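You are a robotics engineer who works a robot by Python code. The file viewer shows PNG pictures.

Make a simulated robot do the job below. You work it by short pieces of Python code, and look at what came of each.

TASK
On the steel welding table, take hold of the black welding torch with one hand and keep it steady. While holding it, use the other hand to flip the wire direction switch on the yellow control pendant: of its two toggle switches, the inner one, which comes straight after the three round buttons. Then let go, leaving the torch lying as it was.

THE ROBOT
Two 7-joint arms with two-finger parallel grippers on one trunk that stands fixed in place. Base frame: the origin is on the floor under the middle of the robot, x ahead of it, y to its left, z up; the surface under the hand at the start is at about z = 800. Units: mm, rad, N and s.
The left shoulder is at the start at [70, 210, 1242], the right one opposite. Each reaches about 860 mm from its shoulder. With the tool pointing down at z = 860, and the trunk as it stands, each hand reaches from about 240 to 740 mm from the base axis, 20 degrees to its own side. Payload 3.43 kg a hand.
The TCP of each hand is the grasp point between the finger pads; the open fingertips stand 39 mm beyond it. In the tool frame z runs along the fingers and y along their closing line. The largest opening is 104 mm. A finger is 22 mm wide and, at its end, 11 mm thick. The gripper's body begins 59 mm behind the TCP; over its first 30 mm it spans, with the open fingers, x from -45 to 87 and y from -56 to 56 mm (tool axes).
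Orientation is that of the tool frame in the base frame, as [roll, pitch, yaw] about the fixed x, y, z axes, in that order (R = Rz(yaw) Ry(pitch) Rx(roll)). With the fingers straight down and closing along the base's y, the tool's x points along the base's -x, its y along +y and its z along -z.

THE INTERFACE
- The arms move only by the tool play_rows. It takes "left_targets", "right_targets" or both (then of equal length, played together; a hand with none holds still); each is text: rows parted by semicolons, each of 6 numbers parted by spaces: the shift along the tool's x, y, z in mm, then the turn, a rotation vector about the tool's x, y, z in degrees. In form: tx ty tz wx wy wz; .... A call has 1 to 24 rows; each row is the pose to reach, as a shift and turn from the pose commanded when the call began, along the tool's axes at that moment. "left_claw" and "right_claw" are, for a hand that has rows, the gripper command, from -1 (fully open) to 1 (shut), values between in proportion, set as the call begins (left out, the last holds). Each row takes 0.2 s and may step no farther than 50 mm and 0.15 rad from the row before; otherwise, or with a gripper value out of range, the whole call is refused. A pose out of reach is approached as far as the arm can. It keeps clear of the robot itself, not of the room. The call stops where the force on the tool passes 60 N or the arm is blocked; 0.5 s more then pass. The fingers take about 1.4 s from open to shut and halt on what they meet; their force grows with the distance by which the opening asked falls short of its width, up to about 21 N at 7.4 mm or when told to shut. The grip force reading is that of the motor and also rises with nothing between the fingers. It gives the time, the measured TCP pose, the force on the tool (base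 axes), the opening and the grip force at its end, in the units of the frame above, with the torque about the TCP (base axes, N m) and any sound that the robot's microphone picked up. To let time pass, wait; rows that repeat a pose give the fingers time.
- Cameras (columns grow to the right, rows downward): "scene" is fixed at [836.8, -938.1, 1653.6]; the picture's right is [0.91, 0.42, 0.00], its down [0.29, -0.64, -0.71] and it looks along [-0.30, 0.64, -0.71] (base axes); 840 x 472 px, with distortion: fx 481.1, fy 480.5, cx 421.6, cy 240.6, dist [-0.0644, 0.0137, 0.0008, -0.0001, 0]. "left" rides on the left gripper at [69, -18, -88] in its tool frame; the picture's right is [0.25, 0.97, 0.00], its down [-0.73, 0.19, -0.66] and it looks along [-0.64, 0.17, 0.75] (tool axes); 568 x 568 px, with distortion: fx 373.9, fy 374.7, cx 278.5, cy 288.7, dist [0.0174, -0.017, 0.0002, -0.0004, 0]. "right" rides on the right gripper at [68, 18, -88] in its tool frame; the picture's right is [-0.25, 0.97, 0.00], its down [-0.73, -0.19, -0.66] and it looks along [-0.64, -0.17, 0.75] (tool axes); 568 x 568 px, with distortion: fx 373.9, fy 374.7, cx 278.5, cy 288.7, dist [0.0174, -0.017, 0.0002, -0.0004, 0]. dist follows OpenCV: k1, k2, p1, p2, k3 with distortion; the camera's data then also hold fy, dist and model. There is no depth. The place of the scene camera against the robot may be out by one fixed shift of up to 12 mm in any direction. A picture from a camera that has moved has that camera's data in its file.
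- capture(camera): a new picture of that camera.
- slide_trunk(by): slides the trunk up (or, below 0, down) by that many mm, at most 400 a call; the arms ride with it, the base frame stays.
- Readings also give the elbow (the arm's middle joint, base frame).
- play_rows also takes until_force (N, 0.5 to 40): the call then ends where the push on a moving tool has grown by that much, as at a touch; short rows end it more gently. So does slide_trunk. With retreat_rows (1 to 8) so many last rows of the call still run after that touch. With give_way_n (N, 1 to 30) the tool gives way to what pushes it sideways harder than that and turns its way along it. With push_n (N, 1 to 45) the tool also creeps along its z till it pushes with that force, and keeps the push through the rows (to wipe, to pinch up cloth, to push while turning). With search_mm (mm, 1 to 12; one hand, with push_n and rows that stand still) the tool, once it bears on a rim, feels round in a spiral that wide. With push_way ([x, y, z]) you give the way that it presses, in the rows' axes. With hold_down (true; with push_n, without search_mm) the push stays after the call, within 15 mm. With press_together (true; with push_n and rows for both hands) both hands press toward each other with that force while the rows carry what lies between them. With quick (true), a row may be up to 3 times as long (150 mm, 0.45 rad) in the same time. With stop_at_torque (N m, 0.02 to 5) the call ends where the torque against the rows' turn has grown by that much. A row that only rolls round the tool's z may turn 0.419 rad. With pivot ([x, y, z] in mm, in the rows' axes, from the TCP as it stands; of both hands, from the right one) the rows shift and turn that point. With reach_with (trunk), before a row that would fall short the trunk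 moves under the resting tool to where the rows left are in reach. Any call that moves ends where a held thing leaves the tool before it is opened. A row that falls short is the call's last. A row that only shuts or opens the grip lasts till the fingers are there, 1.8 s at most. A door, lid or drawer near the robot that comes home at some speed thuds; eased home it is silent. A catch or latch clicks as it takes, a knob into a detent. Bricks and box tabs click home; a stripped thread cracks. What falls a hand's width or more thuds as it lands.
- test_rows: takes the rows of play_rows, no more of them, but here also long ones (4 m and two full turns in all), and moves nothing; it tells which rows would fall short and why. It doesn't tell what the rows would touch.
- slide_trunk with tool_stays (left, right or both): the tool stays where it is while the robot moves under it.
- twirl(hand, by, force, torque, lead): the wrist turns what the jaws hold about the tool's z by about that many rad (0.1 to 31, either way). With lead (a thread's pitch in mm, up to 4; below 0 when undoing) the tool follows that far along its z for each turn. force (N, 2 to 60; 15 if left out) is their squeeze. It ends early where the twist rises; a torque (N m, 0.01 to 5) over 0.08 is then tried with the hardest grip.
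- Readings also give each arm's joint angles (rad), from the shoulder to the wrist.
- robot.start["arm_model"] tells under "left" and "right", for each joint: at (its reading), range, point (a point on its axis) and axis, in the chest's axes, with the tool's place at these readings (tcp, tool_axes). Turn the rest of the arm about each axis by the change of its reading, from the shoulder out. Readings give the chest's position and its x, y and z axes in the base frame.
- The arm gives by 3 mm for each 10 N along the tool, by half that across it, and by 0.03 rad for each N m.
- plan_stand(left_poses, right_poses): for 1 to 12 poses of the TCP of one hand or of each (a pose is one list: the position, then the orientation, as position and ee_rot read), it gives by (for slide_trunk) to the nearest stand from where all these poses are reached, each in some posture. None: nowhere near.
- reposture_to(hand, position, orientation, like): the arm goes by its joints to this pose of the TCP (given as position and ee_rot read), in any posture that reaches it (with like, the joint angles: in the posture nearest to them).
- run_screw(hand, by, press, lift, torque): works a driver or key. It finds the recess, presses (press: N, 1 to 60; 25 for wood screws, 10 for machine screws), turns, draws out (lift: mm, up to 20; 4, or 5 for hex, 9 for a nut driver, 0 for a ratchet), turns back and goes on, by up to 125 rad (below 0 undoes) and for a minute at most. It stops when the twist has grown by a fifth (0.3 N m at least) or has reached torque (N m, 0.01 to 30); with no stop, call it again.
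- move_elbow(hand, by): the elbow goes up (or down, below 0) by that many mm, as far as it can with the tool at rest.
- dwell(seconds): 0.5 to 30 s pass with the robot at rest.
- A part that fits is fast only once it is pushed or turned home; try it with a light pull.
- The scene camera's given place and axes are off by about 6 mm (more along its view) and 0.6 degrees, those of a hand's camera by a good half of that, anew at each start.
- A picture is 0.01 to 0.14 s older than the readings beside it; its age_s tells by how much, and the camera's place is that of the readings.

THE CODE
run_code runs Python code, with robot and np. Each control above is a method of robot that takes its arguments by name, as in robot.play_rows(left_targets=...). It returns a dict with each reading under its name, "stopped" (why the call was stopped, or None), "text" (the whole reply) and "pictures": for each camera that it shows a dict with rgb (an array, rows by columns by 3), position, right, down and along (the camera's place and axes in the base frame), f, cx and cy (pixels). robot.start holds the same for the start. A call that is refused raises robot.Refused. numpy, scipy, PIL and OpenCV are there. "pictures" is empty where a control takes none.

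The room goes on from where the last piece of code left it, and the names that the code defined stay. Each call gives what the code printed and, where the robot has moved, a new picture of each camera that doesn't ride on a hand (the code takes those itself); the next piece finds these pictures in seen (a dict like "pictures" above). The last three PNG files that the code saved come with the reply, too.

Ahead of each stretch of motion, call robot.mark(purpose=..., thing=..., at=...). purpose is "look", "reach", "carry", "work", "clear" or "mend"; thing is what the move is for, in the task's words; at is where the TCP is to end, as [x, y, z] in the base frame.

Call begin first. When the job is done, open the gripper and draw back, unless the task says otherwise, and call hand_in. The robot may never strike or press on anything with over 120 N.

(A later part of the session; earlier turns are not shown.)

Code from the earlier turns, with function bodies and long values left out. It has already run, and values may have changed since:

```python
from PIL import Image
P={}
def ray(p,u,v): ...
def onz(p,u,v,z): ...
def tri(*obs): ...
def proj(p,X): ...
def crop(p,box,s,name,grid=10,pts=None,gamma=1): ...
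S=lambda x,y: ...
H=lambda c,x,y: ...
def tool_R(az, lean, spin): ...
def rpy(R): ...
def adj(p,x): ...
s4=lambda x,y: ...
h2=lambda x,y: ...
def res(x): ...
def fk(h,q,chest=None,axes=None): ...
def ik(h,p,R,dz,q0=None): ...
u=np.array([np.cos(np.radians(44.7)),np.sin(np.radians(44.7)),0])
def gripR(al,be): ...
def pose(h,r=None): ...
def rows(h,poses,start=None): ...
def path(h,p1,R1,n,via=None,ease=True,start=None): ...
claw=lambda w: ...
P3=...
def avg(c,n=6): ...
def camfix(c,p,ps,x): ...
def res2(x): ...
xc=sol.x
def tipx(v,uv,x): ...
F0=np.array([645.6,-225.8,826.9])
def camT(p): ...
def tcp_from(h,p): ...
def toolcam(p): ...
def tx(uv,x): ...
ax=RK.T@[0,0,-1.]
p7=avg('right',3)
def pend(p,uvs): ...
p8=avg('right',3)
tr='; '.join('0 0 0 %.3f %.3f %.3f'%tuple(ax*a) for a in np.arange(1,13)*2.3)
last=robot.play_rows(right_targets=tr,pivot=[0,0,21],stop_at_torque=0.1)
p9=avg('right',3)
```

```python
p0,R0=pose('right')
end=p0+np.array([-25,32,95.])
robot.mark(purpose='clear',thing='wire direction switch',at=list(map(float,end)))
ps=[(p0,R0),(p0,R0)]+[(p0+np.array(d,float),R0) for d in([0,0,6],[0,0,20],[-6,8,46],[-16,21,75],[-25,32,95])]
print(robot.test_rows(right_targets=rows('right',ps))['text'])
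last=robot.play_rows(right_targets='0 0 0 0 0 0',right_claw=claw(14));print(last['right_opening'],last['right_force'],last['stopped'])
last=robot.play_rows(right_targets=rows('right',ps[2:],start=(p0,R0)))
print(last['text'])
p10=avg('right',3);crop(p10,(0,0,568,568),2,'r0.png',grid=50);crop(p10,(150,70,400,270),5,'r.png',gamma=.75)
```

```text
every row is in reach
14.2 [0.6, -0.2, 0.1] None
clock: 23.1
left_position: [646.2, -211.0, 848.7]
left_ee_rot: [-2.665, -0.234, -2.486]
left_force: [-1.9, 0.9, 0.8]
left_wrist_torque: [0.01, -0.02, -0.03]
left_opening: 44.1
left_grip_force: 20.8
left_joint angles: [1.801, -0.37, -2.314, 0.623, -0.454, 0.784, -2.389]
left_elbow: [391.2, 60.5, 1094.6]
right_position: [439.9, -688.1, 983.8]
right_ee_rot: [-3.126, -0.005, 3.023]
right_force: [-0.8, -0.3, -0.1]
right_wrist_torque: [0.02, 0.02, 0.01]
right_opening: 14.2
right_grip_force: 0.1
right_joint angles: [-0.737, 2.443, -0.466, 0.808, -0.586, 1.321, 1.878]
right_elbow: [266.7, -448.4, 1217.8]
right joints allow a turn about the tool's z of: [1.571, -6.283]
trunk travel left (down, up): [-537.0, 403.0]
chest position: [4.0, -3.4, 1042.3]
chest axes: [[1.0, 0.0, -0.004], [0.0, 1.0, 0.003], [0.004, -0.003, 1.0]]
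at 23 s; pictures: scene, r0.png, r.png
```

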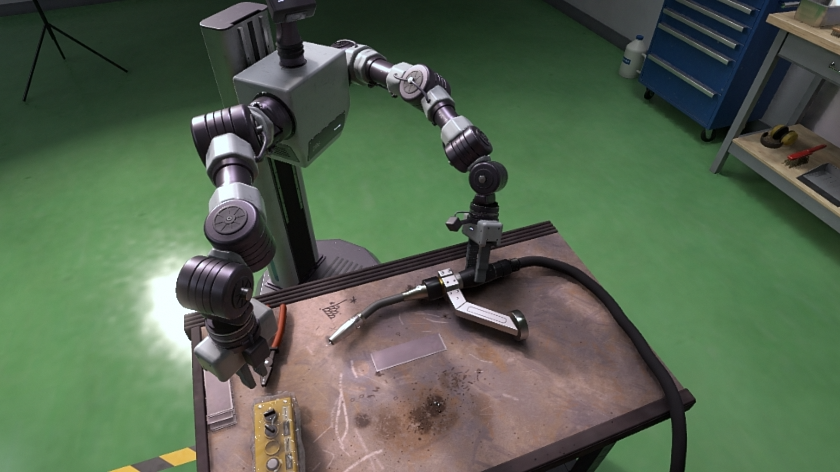

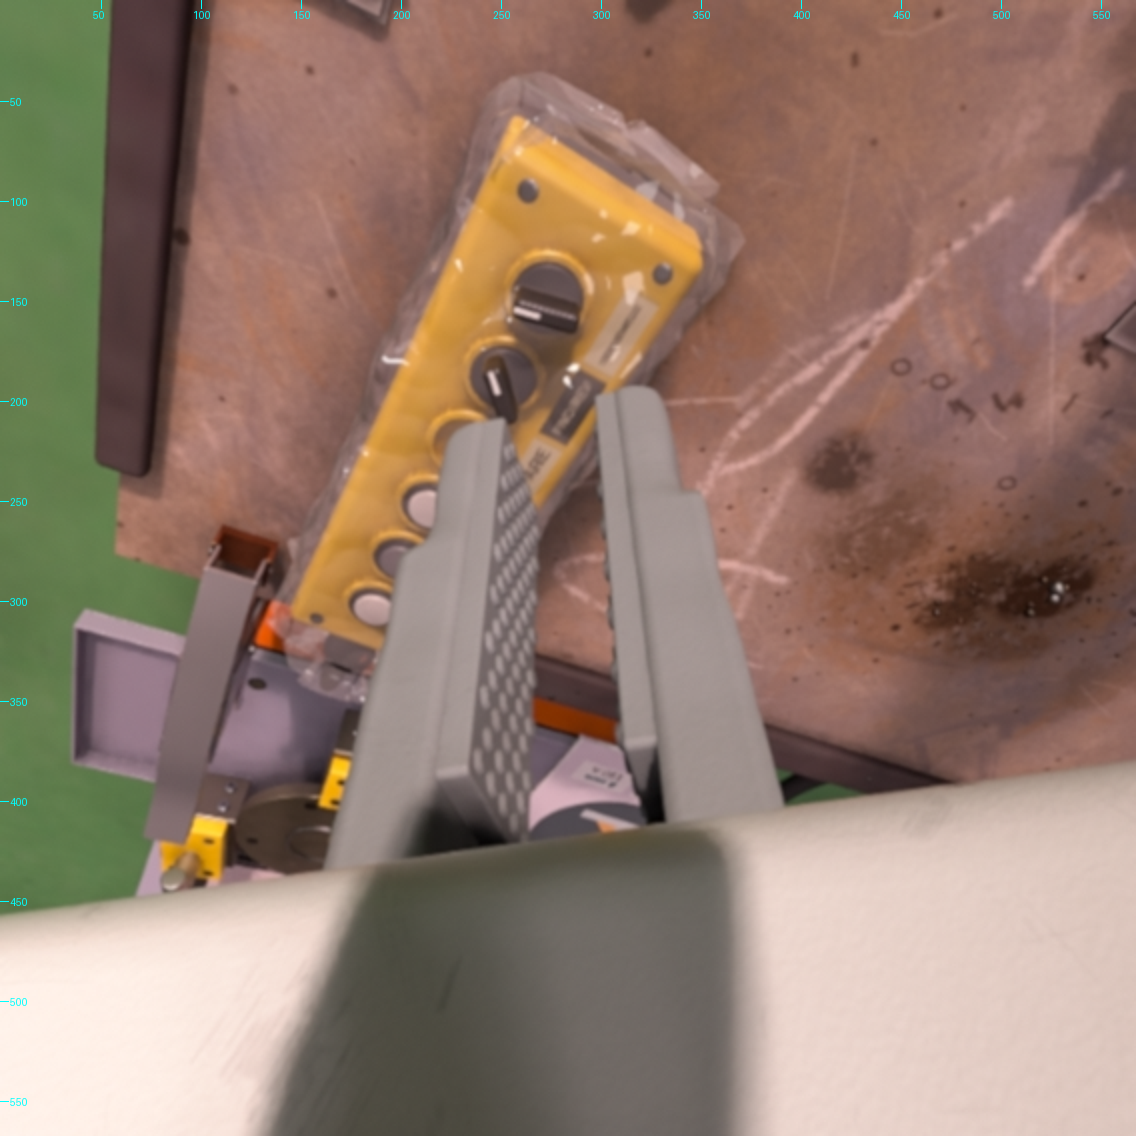

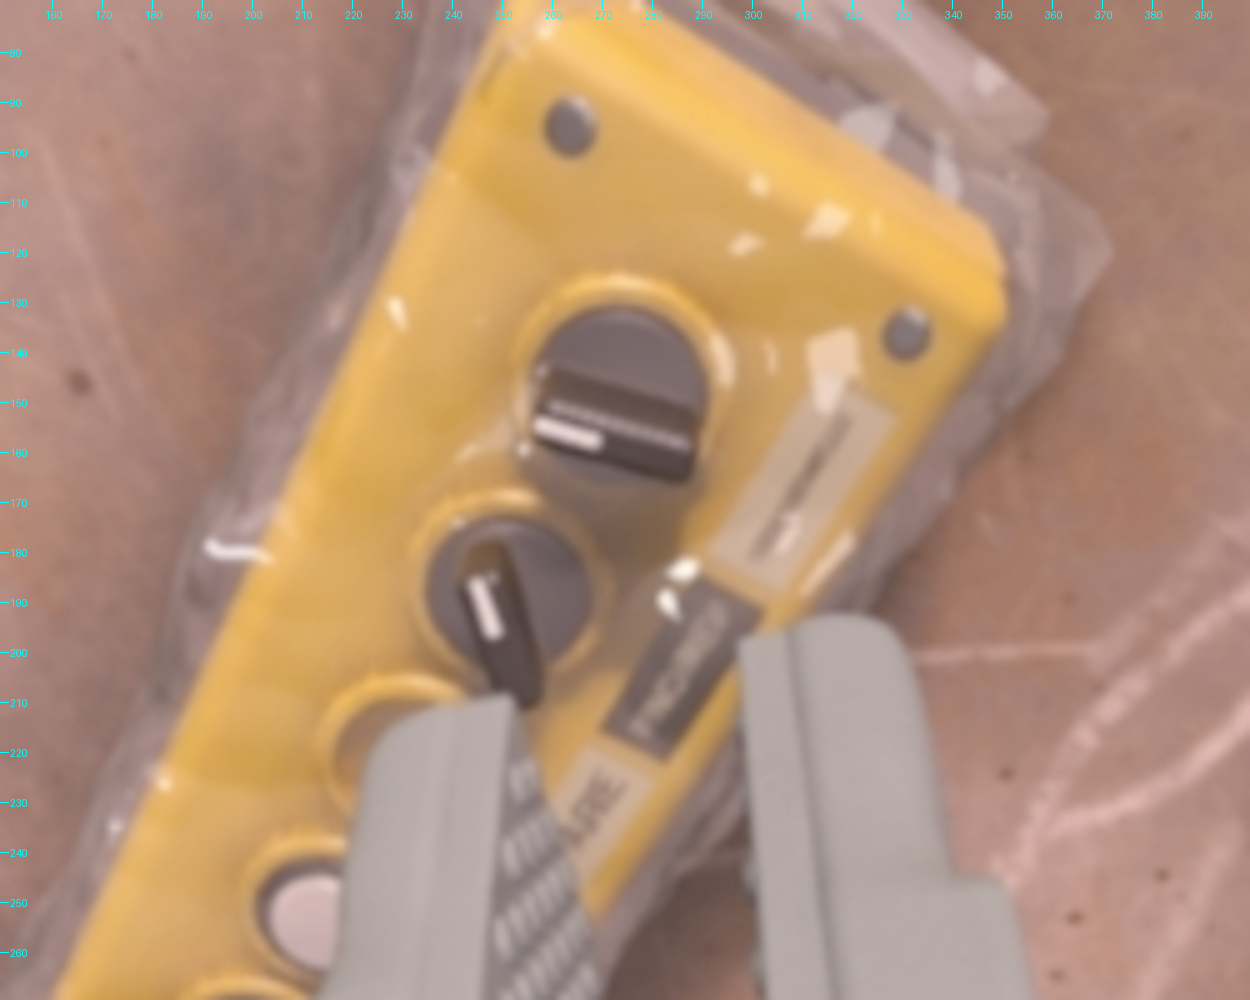

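```python
p0,R0=pose('left');z=R0[:,2]
end=p0-130*z+[0,0,20]
robot.mark(purpose='clear',thing='black welding torch',at=list(map(float,end)))
last=robot.play_rows(left_targets='0 0 0 0 0 0',left_claw=claw(52));print(last['left_opening'],last['left_force'],last['stopped'])
last=robot.play_rows(left_targets='0 0 -7 0 0 0; 0 0 -22 0 0 0; 0 0 -45 0 0 0');print(last['left_force'],last['stopped'])
pr,Rr=pose('right')
last=robot.play_rows(left_targets=rows('left',path('left',end,R0,6)),right_targets=rows('right',path('right',pr+[-25,45,40],Rr,6)),left_claw=-1,right_claw=-1)
print(last['text'])
sN=avg('scene',3)
a=np.vstack([P['scene']['rgb'][230:472,170:620],sN['rgb'][230:472,170:620]])
Image.fromarray(a).resize((1350,1452),Image.LANCZOS).save('cmp.png')
pe=robot.capture(camera='left')['pictures']['left']
crop(pe,(0,0,568,568),2,'l.png',grid=50,gamma=.7,pts=proj(camfix('left',pe,pose('left'),xc),[F0+s*u for s in(-32,0,55,115)]))
```

```text
52.0 [-0.1, -0.2, 1.1] None
[0.5, -0.1, -0.1] None
clock: 26.8
left_position: [630.5, -145.0, 979.7]
left_ee_rot: [-2.664, -0.237, -2.484]
left_force: [0.2, -0.3, 0.3]
left_wrist_torque: [0.01, -0.01, 0.0]
left_opening: 103.5
left_grip_force: 0.0
left_joint angles: [2.108, -0.136, -2.19, 0.963, -0.527, 0.824, -2.368]
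left_elbow: [379.5, 137.8, 1205.8]
right_position: [415.6, -641.8, 1023.9]
right_ee_rot: [-3.124, -0.003, 3.022]
right_force: [0.6, -0.3, -0.6]
right_wrist_torque: [0.0, 0.0, 0.02]
right_opening: 104.4
right_grip_force: 0.1
right_joint angles: [-0.49, 2.541, -0.482, 1.112, -0.721, 1.201, 1.848]
right_elbow: [228.6, -422.1, 1281.1]
left joints allow a turn about the tool's z of: [1.047, -4.363]
right joints allow a turn about the tool's z of: [1.745, -4.887]
trunk travel left (down, up): [-537.0, 403.0]
chest position: [4.0, -3.0, 1042.3]
chest axes: [[1.0, 0.0, -0.004], [0.0, 1.0, 0.0026], [0.004, -0.0026, 1.0]]
at 27 s; pictures: scene, cmp.png, l.png
```

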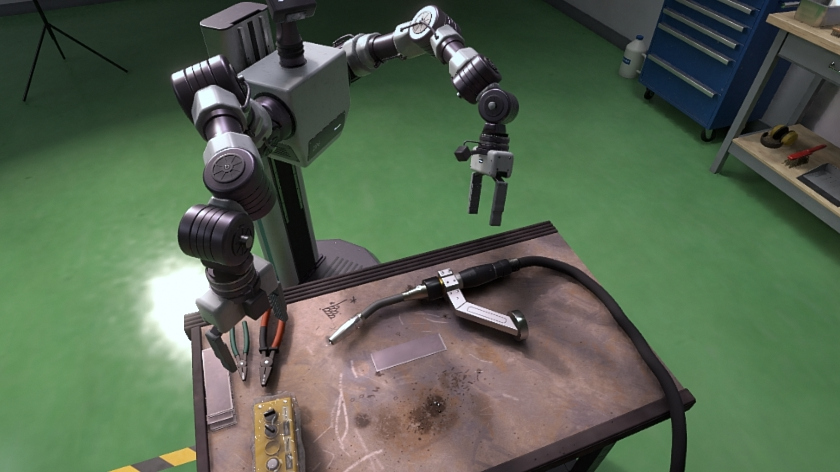

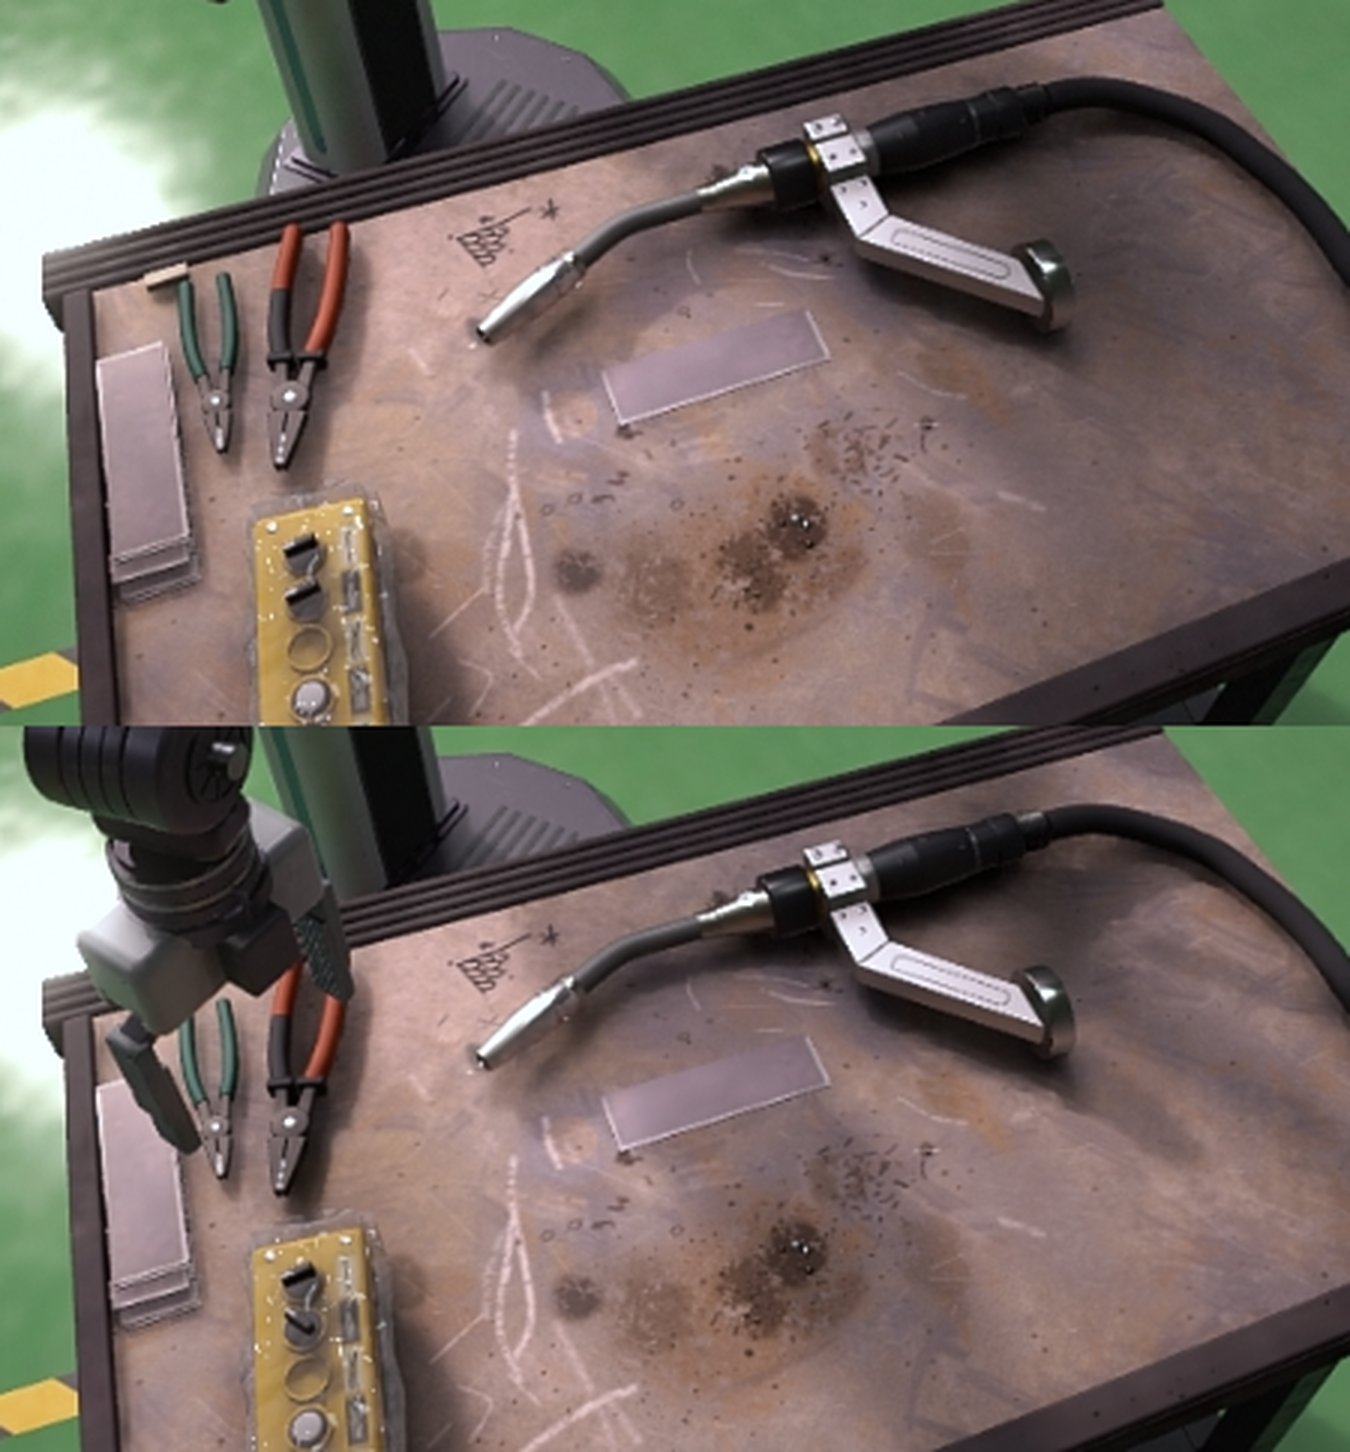

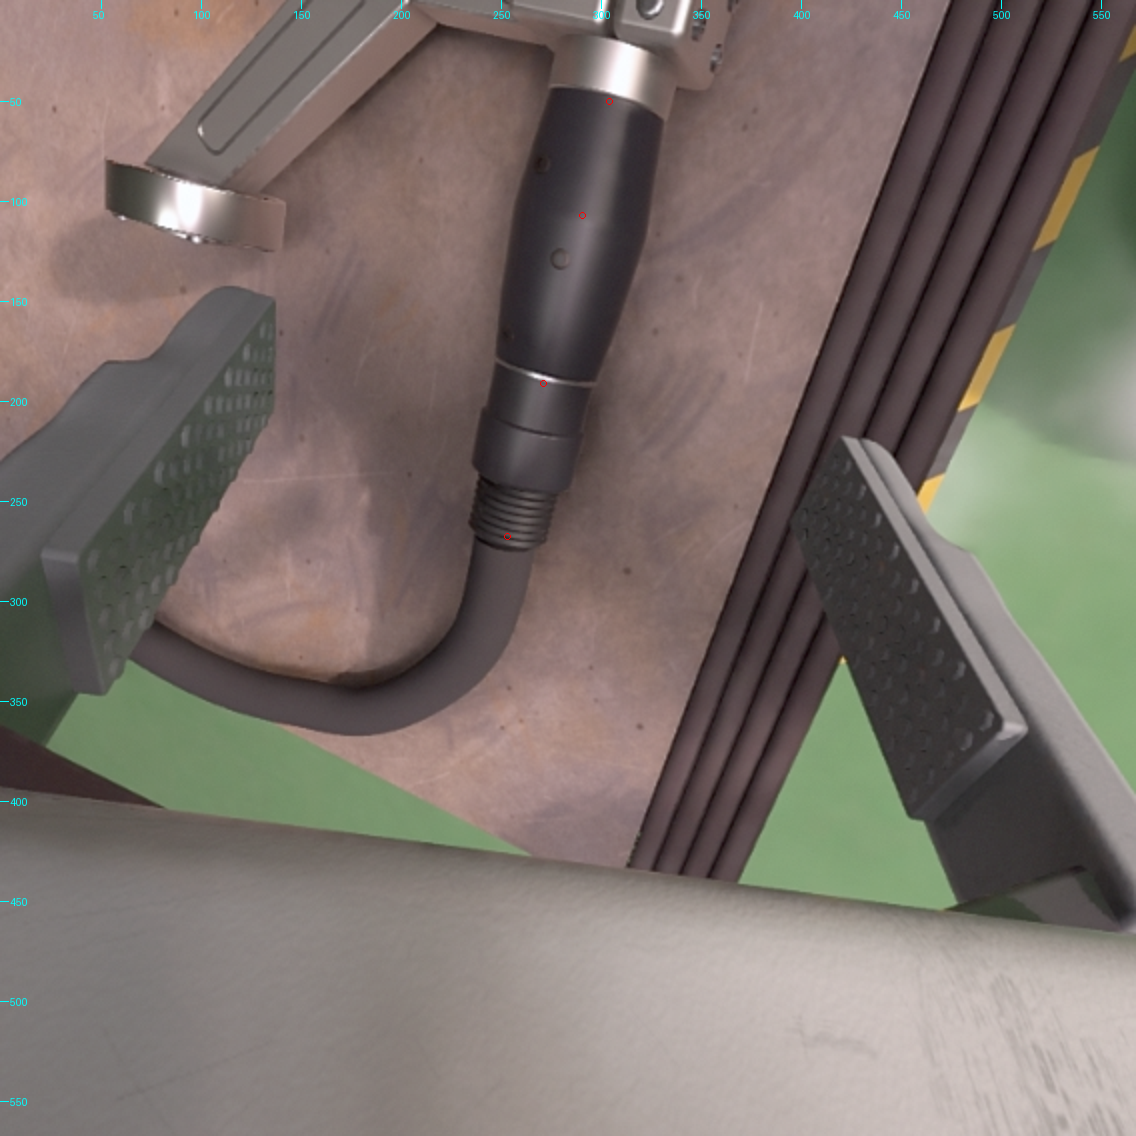

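Request:
hand_in()

```text
Handed in.
```

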